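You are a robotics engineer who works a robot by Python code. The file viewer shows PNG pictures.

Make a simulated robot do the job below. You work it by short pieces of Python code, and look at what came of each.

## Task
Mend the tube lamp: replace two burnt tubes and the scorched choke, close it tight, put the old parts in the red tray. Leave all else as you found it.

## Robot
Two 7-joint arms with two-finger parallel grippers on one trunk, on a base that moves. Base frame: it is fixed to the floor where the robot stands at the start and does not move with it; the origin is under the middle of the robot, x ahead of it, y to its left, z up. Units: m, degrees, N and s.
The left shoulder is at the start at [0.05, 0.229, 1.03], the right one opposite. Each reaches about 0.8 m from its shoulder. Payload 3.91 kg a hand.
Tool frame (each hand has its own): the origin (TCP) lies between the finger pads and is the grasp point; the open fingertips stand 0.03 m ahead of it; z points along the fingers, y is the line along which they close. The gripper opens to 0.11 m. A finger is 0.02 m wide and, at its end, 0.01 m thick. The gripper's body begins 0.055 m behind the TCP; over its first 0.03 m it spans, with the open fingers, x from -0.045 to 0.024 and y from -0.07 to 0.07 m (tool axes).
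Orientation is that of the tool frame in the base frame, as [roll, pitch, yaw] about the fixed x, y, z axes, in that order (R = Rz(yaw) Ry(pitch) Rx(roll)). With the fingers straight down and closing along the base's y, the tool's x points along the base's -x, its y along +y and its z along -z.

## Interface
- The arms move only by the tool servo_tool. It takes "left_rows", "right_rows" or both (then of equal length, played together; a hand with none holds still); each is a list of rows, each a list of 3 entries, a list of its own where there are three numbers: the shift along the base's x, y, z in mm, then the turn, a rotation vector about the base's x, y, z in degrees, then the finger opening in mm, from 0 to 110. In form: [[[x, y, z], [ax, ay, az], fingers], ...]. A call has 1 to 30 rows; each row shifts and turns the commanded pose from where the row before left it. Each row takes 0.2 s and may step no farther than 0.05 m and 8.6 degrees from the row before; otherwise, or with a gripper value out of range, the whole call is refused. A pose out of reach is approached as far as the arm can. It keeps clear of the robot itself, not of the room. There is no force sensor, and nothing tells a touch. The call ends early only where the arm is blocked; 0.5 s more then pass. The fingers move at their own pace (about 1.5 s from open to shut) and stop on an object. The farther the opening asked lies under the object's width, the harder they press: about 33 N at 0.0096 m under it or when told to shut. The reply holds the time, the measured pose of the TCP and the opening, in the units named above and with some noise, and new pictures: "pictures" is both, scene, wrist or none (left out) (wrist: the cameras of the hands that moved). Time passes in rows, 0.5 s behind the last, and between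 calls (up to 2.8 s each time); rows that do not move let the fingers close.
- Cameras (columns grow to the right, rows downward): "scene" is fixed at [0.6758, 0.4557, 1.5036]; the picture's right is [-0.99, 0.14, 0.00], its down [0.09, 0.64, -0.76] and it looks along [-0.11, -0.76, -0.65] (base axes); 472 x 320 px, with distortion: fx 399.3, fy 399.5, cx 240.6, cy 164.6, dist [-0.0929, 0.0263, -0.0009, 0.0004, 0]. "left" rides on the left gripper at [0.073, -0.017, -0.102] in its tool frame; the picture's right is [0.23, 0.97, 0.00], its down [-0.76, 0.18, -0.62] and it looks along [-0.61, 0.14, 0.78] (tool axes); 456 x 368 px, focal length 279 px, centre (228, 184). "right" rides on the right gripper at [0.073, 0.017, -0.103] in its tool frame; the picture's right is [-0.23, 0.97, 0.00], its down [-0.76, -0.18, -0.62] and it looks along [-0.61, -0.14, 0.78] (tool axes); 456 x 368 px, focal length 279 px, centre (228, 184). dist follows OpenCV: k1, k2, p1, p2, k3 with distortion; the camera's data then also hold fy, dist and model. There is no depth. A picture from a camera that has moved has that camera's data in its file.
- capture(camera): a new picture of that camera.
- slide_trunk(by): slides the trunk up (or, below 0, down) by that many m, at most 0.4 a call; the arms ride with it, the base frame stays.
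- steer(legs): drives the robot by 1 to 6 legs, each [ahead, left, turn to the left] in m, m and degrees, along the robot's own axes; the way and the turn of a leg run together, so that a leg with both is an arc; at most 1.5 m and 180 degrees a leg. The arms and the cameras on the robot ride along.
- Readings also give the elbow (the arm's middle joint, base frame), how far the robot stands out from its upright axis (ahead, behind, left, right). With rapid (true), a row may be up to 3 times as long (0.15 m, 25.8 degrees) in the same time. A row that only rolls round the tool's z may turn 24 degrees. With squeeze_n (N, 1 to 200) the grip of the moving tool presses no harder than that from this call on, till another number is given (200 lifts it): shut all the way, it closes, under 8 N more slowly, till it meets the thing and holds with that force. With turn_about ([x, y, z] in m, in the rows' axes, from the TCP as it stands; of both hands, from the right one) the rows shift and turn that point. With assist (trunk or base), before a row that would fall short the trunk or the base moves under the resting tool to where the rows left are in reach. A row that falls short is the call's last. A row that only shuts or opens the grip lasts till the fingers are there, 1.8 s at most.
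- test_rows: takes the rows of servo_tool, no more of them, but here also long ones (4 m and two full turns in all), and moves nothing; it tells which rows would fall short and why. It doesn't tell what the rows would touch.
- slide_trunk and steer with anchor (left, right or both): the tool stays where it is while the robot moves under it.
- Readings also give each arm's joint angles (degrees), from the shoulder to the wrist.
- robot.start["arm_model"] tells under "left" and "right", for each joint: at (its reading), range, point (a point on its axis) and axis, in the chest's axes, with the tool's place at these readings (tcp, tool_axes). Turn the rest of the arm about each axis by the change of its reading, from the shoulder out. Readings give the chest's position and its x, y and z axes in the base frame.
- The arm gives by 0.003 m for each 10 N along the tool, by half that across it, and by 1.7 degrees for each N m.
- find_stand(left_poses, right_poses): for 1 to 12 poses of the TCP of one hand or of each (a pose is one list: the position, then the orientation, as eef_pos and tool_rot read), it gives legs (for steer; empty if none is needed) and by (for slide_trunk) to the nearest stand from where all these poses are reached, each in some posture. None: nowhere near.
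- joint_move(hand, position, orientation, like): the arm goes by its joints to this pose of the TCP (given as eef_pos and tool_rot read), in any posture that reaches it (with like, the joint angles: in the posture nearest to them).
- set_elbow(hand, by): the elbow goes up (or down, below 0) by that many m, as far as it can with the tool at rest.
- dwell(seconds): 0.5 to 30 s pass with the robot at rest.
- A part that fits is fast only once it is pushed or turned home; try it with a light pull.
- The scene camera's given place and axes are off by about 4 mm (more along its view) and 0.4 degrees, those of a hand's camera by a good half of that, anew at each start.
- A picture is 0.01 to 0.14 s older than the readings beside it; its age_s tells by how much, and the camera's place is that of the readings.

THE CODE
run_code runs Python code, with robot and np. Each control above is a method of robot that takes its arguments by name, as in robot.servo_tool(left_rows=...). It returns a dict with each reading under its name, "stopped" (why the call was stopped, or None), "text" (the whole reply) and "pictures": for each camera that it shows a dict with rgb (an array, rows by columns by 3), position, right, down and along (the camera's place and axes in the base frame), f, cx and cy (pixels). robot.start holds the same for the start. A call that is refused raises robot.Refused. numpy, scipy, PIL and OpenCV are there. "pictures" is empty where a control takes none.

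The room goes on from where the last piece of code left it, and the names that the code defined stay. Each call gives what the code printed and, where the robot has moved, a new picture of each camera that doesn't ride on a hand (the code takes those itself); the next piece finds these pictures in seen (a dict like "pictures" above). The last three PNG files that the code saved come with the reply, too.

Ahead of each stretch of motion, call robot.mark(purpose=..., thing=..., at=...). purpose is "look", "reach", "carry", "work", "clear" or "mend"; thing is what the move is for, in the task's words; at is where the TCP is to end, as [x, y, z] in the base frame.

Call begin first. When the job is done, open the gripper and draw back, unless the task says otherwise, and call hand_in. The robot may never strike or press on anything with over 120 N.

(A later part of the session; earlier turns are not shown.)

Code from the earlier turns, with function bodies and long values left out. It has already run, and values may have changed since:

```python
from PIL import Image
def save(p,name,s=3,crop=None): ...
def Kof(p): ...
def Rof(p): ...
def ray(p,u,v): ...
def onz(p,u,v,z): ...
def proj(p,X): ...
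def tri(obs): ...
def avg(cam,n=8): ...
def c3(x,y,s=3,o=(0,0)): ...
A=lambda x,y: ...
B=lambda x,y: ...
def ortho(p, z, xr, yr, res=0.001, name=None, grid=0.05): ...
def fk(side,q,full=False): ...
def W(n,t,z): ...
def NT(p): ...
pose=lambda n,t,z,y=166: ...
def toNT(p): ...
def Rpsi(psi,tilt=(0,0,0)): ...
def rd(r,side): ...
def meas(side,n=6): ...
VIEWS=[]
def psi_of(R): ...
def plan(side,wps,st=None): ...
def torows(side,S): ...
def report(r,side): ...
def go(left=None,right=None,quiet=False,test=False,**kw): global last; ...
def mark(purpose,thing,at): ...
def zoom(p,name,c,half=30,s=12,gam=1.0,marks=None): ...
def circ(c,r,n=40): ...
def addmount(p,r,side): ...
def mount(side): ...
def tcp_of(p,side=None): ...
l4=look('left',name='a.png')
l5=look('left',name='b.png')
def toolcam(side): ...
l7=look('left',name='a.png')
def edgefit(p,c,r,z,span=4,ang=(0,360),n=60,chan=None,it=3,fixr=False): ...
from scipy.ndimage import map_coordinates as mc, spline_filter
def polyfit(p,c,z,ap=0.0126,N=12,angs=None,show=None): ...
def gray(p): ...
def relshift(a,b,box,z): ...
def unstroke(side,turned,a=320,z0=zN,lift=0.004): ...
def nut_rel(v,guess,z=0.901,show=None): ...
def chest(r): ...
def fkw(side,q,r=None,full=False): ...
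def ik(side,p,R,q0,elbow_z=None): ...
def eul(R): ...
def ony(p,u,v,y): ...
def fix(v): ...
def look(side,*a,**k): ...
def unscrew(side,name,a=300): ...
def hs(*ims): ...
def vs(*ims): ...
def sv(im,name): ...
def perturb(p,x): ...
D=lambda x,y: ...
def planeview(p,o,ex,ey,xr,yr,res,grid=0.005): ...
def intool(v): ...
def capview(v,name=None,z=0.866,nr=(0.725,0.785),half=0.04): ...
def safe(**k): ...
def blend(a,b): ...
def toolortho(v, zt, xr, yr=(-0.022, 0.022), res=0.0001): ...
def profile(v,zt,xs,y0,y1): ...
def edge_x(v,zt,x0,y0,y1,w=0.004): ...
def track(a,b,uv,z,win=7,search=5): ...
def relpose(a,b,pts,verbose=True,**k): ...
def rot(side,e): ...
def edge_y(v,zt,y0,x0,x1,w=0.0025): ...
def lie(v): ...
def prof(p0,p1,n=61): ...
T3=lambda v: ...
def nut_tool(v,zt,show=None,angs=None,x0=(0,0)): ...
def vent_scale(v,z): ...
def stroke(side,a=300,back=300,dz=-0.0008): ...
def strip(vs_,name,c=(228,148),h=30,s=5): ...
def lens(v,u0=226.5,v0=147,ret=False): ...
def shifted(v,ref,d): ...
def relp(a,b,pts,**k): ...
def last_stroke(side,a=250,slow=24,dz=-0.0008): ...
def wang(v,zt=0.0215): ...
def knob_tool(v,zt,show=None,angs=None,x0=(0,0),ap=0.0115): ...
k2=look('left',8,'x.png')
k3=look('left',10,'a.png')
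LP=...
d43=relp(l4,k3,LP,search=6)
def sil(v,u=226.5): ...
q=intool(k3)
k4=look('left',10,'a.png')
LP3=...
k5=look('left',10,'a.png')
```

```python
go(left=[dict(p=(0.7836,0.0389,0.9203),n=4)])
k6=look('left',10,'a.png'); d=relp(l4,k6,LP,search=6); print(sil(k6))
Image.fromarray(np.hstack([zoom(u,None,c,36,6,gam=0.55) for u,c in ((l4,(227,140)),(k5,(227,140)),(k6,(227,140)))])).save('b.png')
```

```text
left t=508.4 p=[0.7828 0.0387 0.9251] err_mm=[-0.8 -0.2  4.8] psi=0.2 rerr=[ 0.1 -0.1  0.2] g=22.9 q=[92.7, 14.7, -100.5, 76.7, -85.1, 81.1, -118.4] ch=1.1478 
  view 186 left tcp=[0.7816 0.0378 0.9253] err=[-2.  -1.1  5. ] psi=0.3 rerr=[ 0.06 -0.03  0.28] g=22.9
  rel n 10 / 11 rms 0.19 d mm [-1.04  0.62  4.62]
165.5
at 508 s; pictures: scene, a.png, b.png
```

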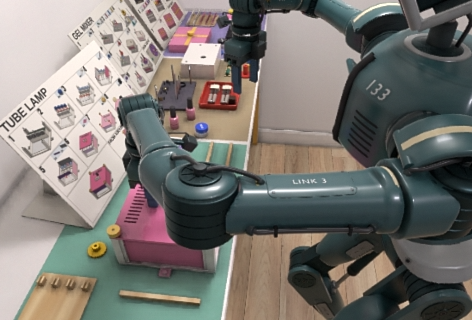

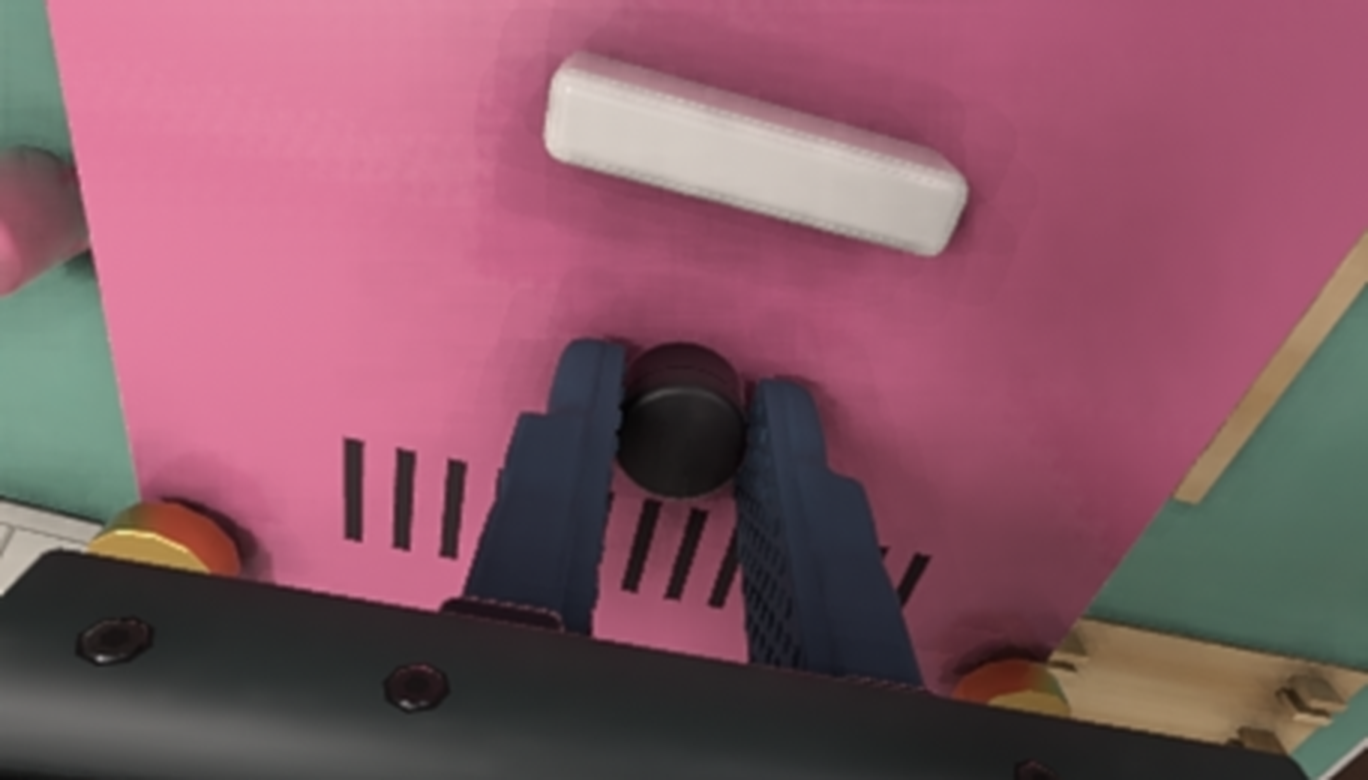

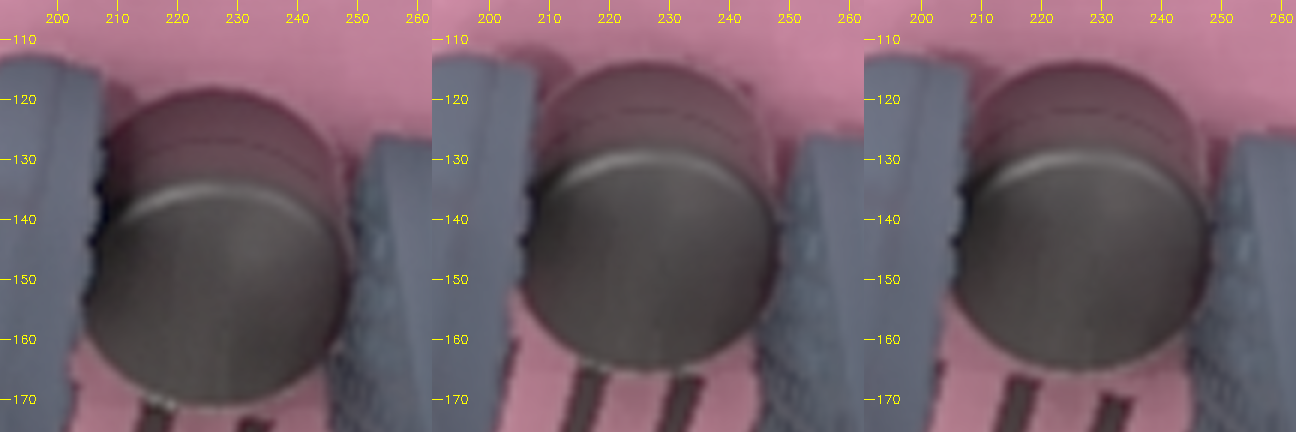

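```python
go(left=[dict(p=(0.7836,0.0389,0.9287),n=3)])
k7=look('left',10,'a.png'); d=relp(l4,k7,LP,search=6); print(sil(k7))
LP6=[(552,120,0.909),(580,62,0.909),(940,245,0.909),(962,195,0.909),(354,442,0.887),(405,452,0.887),(457,463,0.887),(353,537,0.887),(403,545,0.887),(450,553,0.887),(920,558,0.887),(632,586,0.887),(675,595,0.887),(718,603,0.887),(1190,497,0.807)]
d=relp(k6,k7,LP6)
```

```text
left t=509.2 p=[0.7829 0.0387 0.9251] err_mm=[-0.7 -0.2 -3.6] psi=0.2 rerr=[0.1 0.  0.2] g=22.9 q=[92.8, 14.9, -100.5, 77.0, -85.1, 81.3, -118.2] ch=1.1488 
  view 187 left tcp=[0.7817 0.0378 0.9252] err=[-1.9 -1.1 -3.5] psi=0.2 rerr=[0.08 0.07 0.24] g=22.9
  rel n 11 / 11 rms 0.17 d mm [-1.01  0.59  4.69]
165.5
  rel n 15 / 15 rms 0.08 d mm [ 0.07  0.01 -0.  ]
at 509 s; pictures: scene, a.png
```

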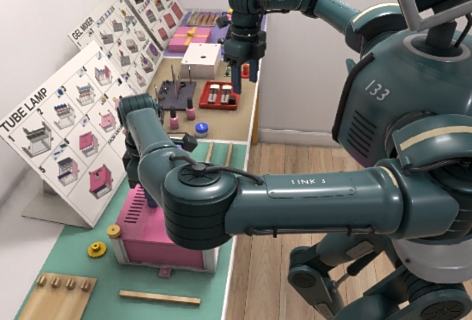

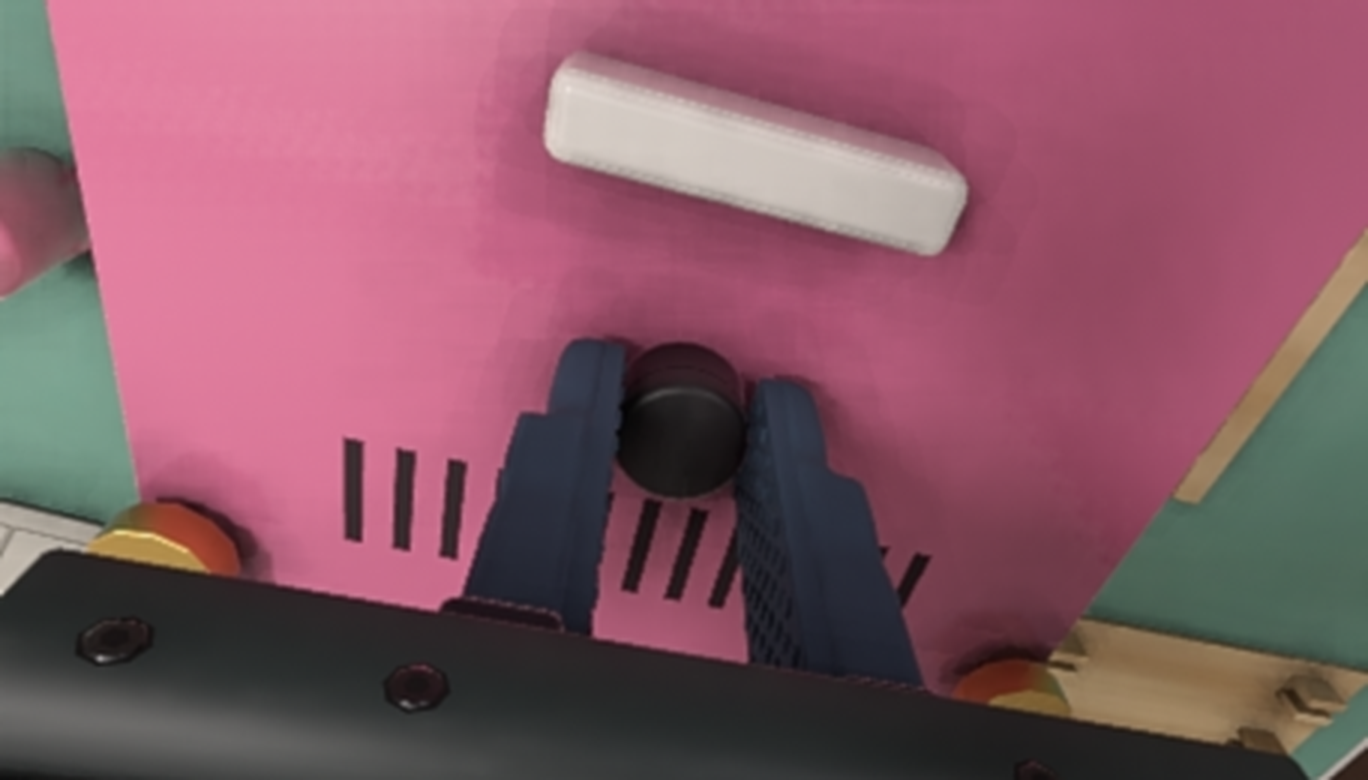

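```python
mark('clear','knob of the lamp',(0.62,0.27,1.03))
go(left=[dict(d=(0,0,-0.0018),g=46,gnow=1),dict(n=1),dict(p=(0.7830,0.0390,0.955),v=0.015),dict(p=(0.7775,0.0405,0.9865),v=0.032)])
k8=look('left',12,'a.png'); v0=VIEWS[0]; save(v0,'b.png',3,(0,0,456,260))
ims=[ortho(u,z,(0.755,0.865),(-0.08,0.16),0.00035,None,0) for u,z in ((v0,0.887),(k8,0.886))]
Image.fromarray(np.vstack([i[:310,:680] for i in ims])).resize((1360,1240),Image.LANCZOS).save('c.png')
```

```text
left t=510.9 p=[0.7775 0.0391 0.9856] err_mm=[ 0.  -1.4 -0.9] psi=0.2 rerr=[0.1 0.  0.2] g=46.0 q=[98.1, 16.0, -97.1, 79.0, -81.4, 86.9, -117.6] ch=1.149 
  view 188 left tcp=[0.7773 0.0395 0.9855] err=[-0.2 -1.  -1. ] psi=0.3 rerr=[0.11 0.02 0.26] g=46.0
at 511 s; pictures: scene, a.png, b.png, c.png
```

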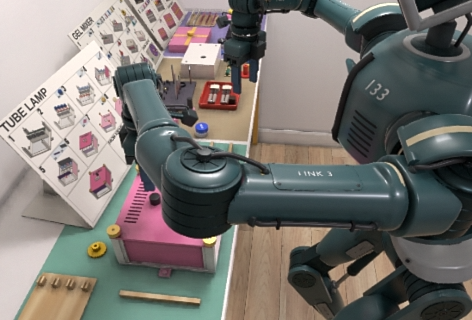

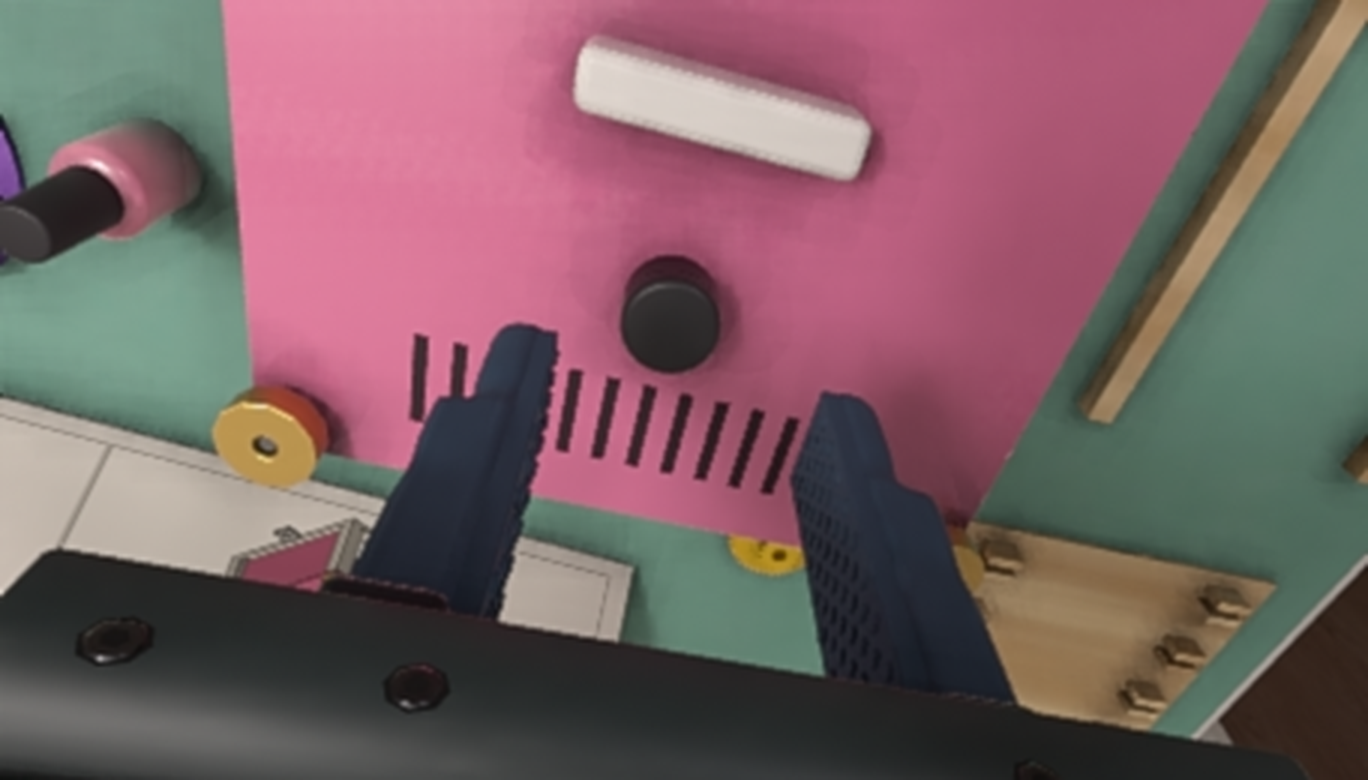

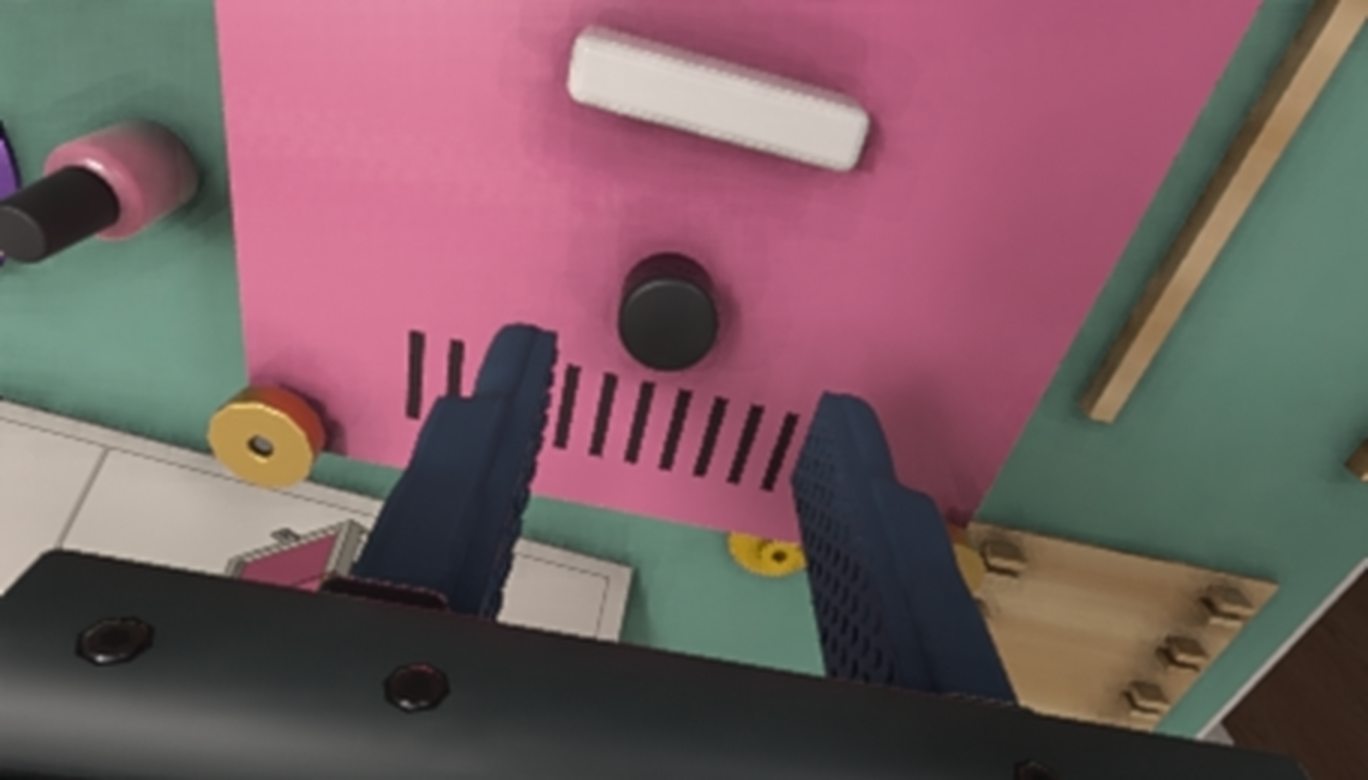

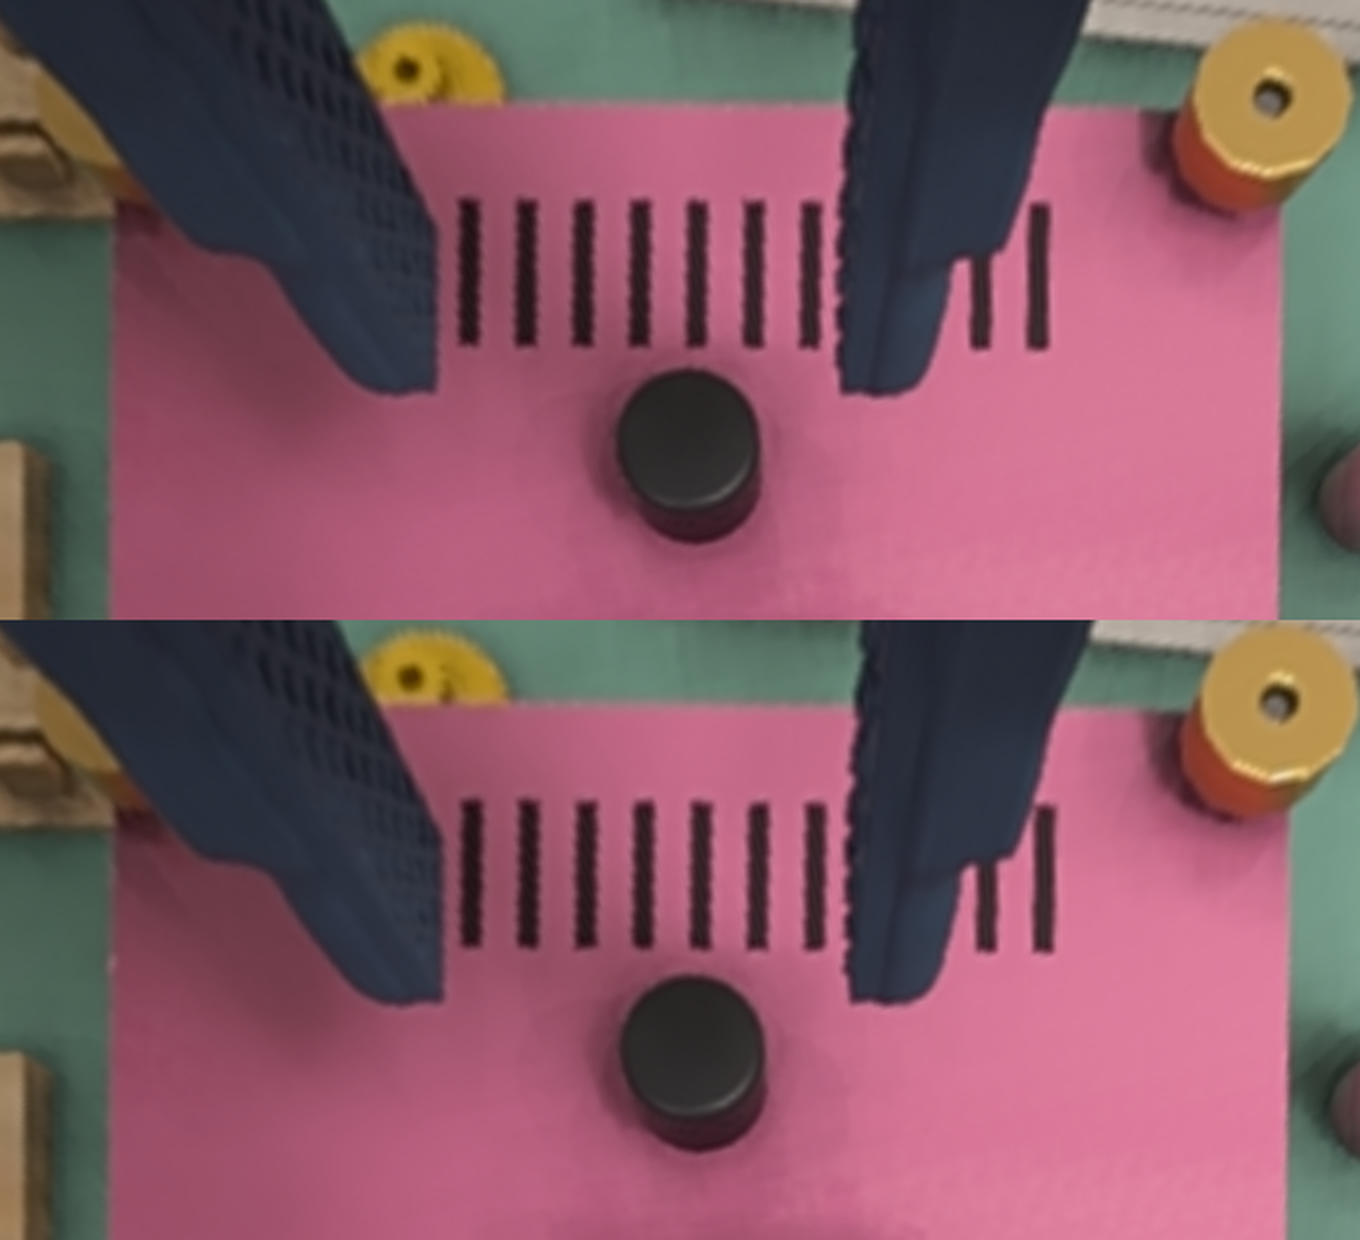

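```python
w=[dict(p=(0.62,0.30,1.03),g=60,v=0.036)]
safe(left=w); go(left=w)
sF=look('scene',16,'a.png')
s_init=robot.start['pictures']['scene']
Image.fromarray(hs(*[np.asarray(Image.fromarray(np.asarray(u['rgb']).astype(np.uint8)).crop((0,0,280,320)).resize((700,800),Image.LANCZOS)) for u in (s_init,sF)])).save('b.png')
Image.fromarray(hs(zoom(sF,None,(220,95),32,11),zoom(sF,None,(168,218),64,5.5) if False else zoom(sF,None,(168,218),70,5))).save('c.png')
```

```text
9 rows; every row is in reach
left t=513.7 p=[0.6198 0.2987 1.028 ] err_mm=[-0.2 -1.3 -2. ] psi=-0.0 rerr=[ 0.  -0.3 -0. ] g=59.6 q=[108.7, 73.7, -95.8, 125.3, -78.9, 96.7, -127.9] ch=1.1459
at 514 s; pictures: scene, a.png, b.png, c.png
```

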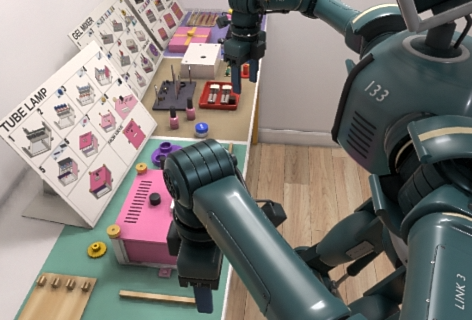

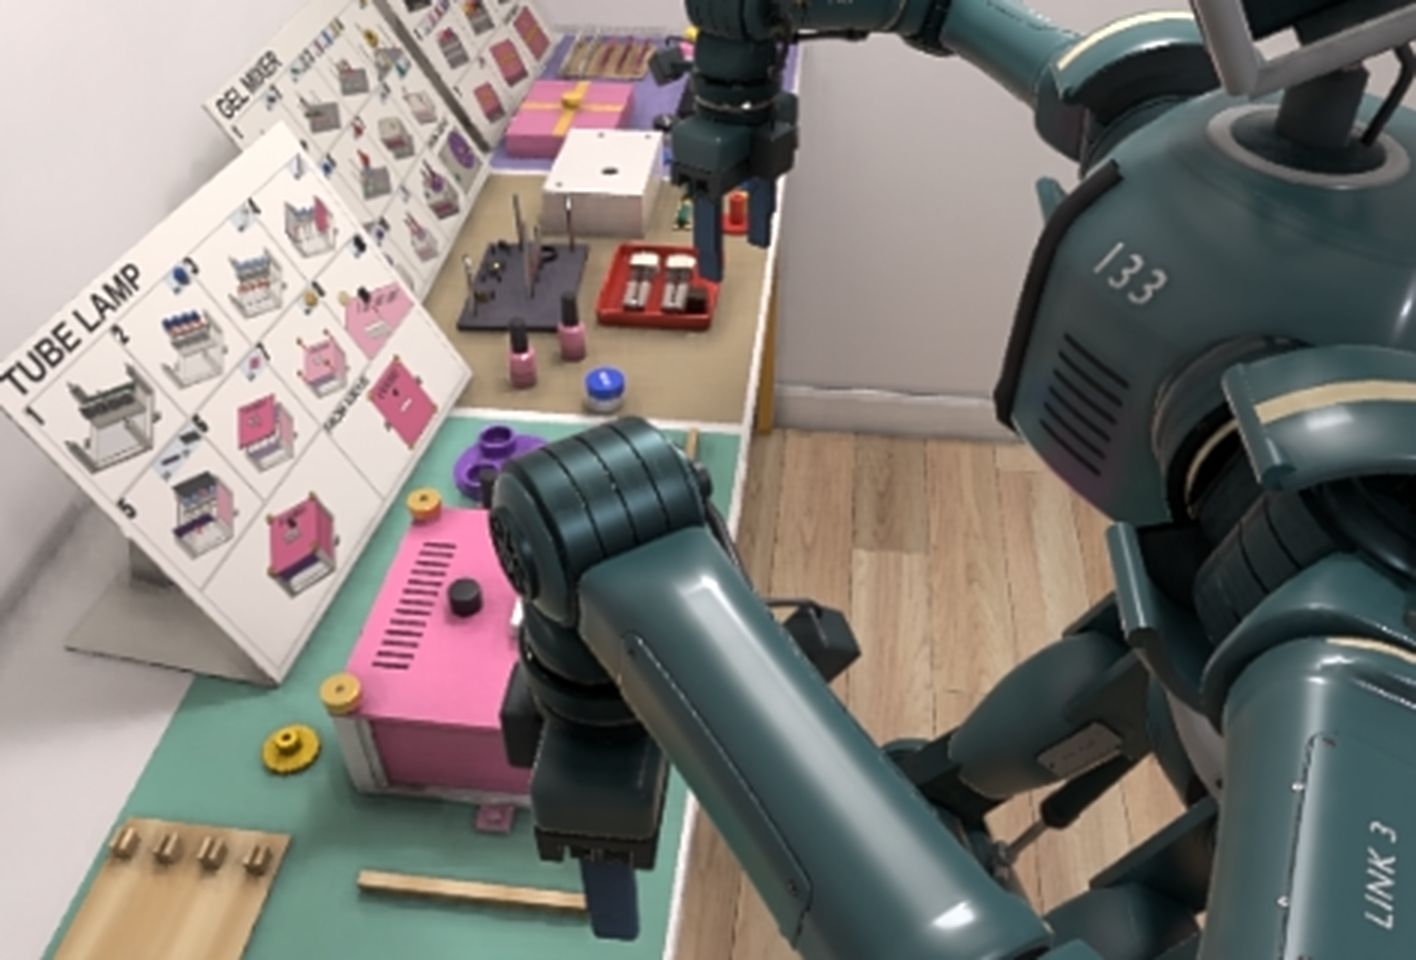

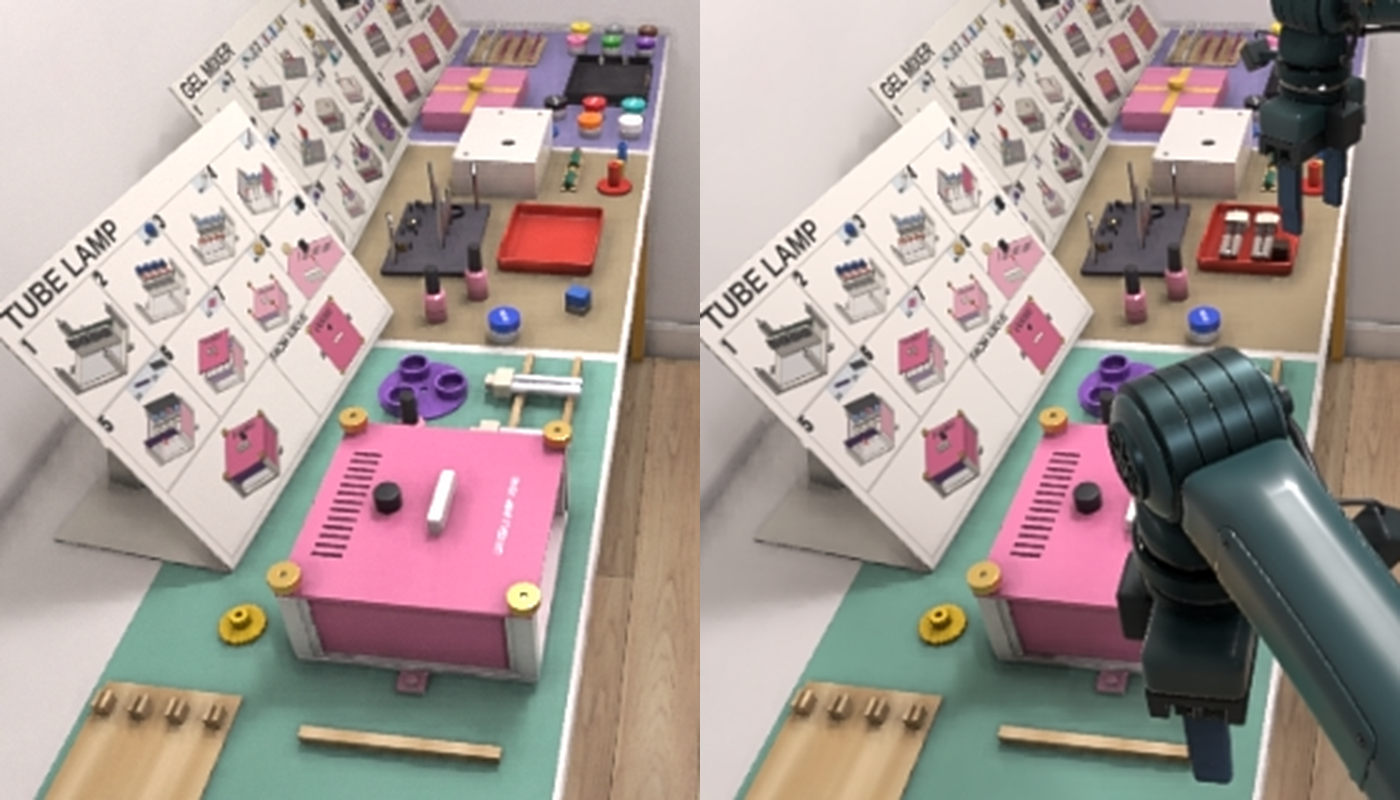

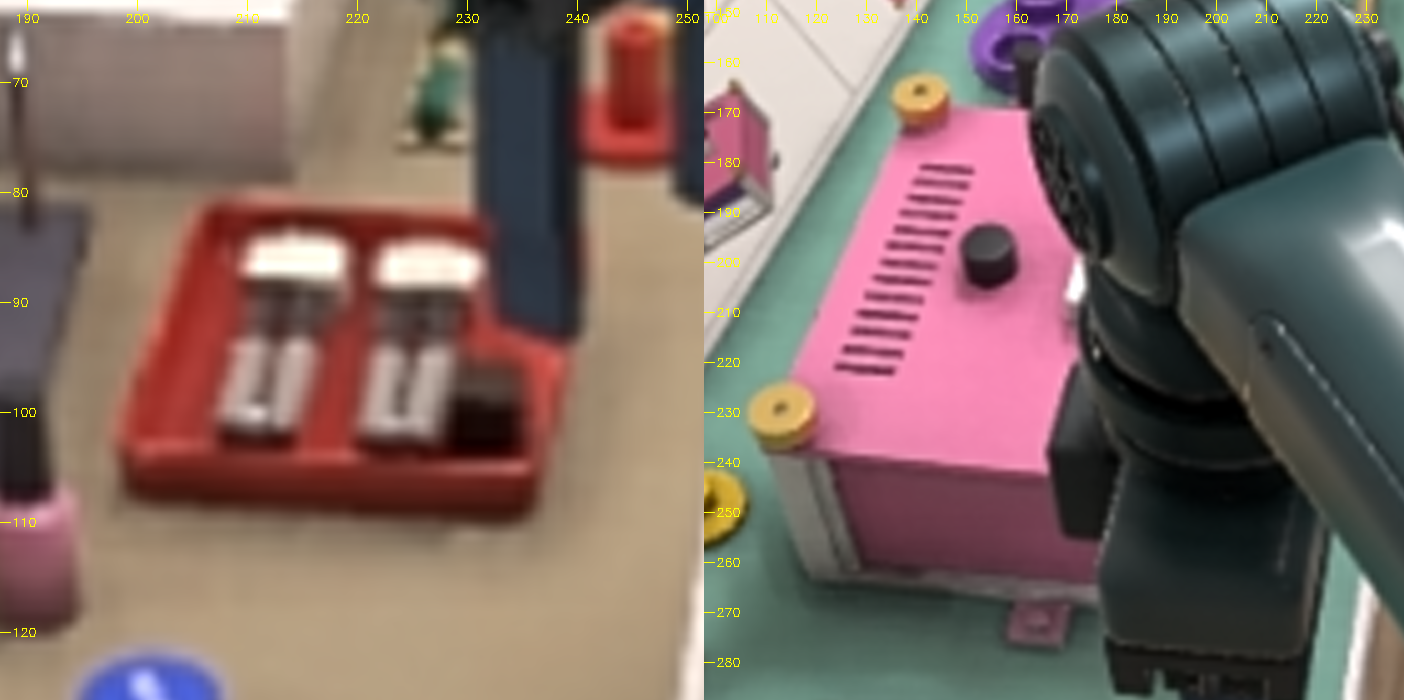

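Request:
hand_in()

```text
Handed in.
```

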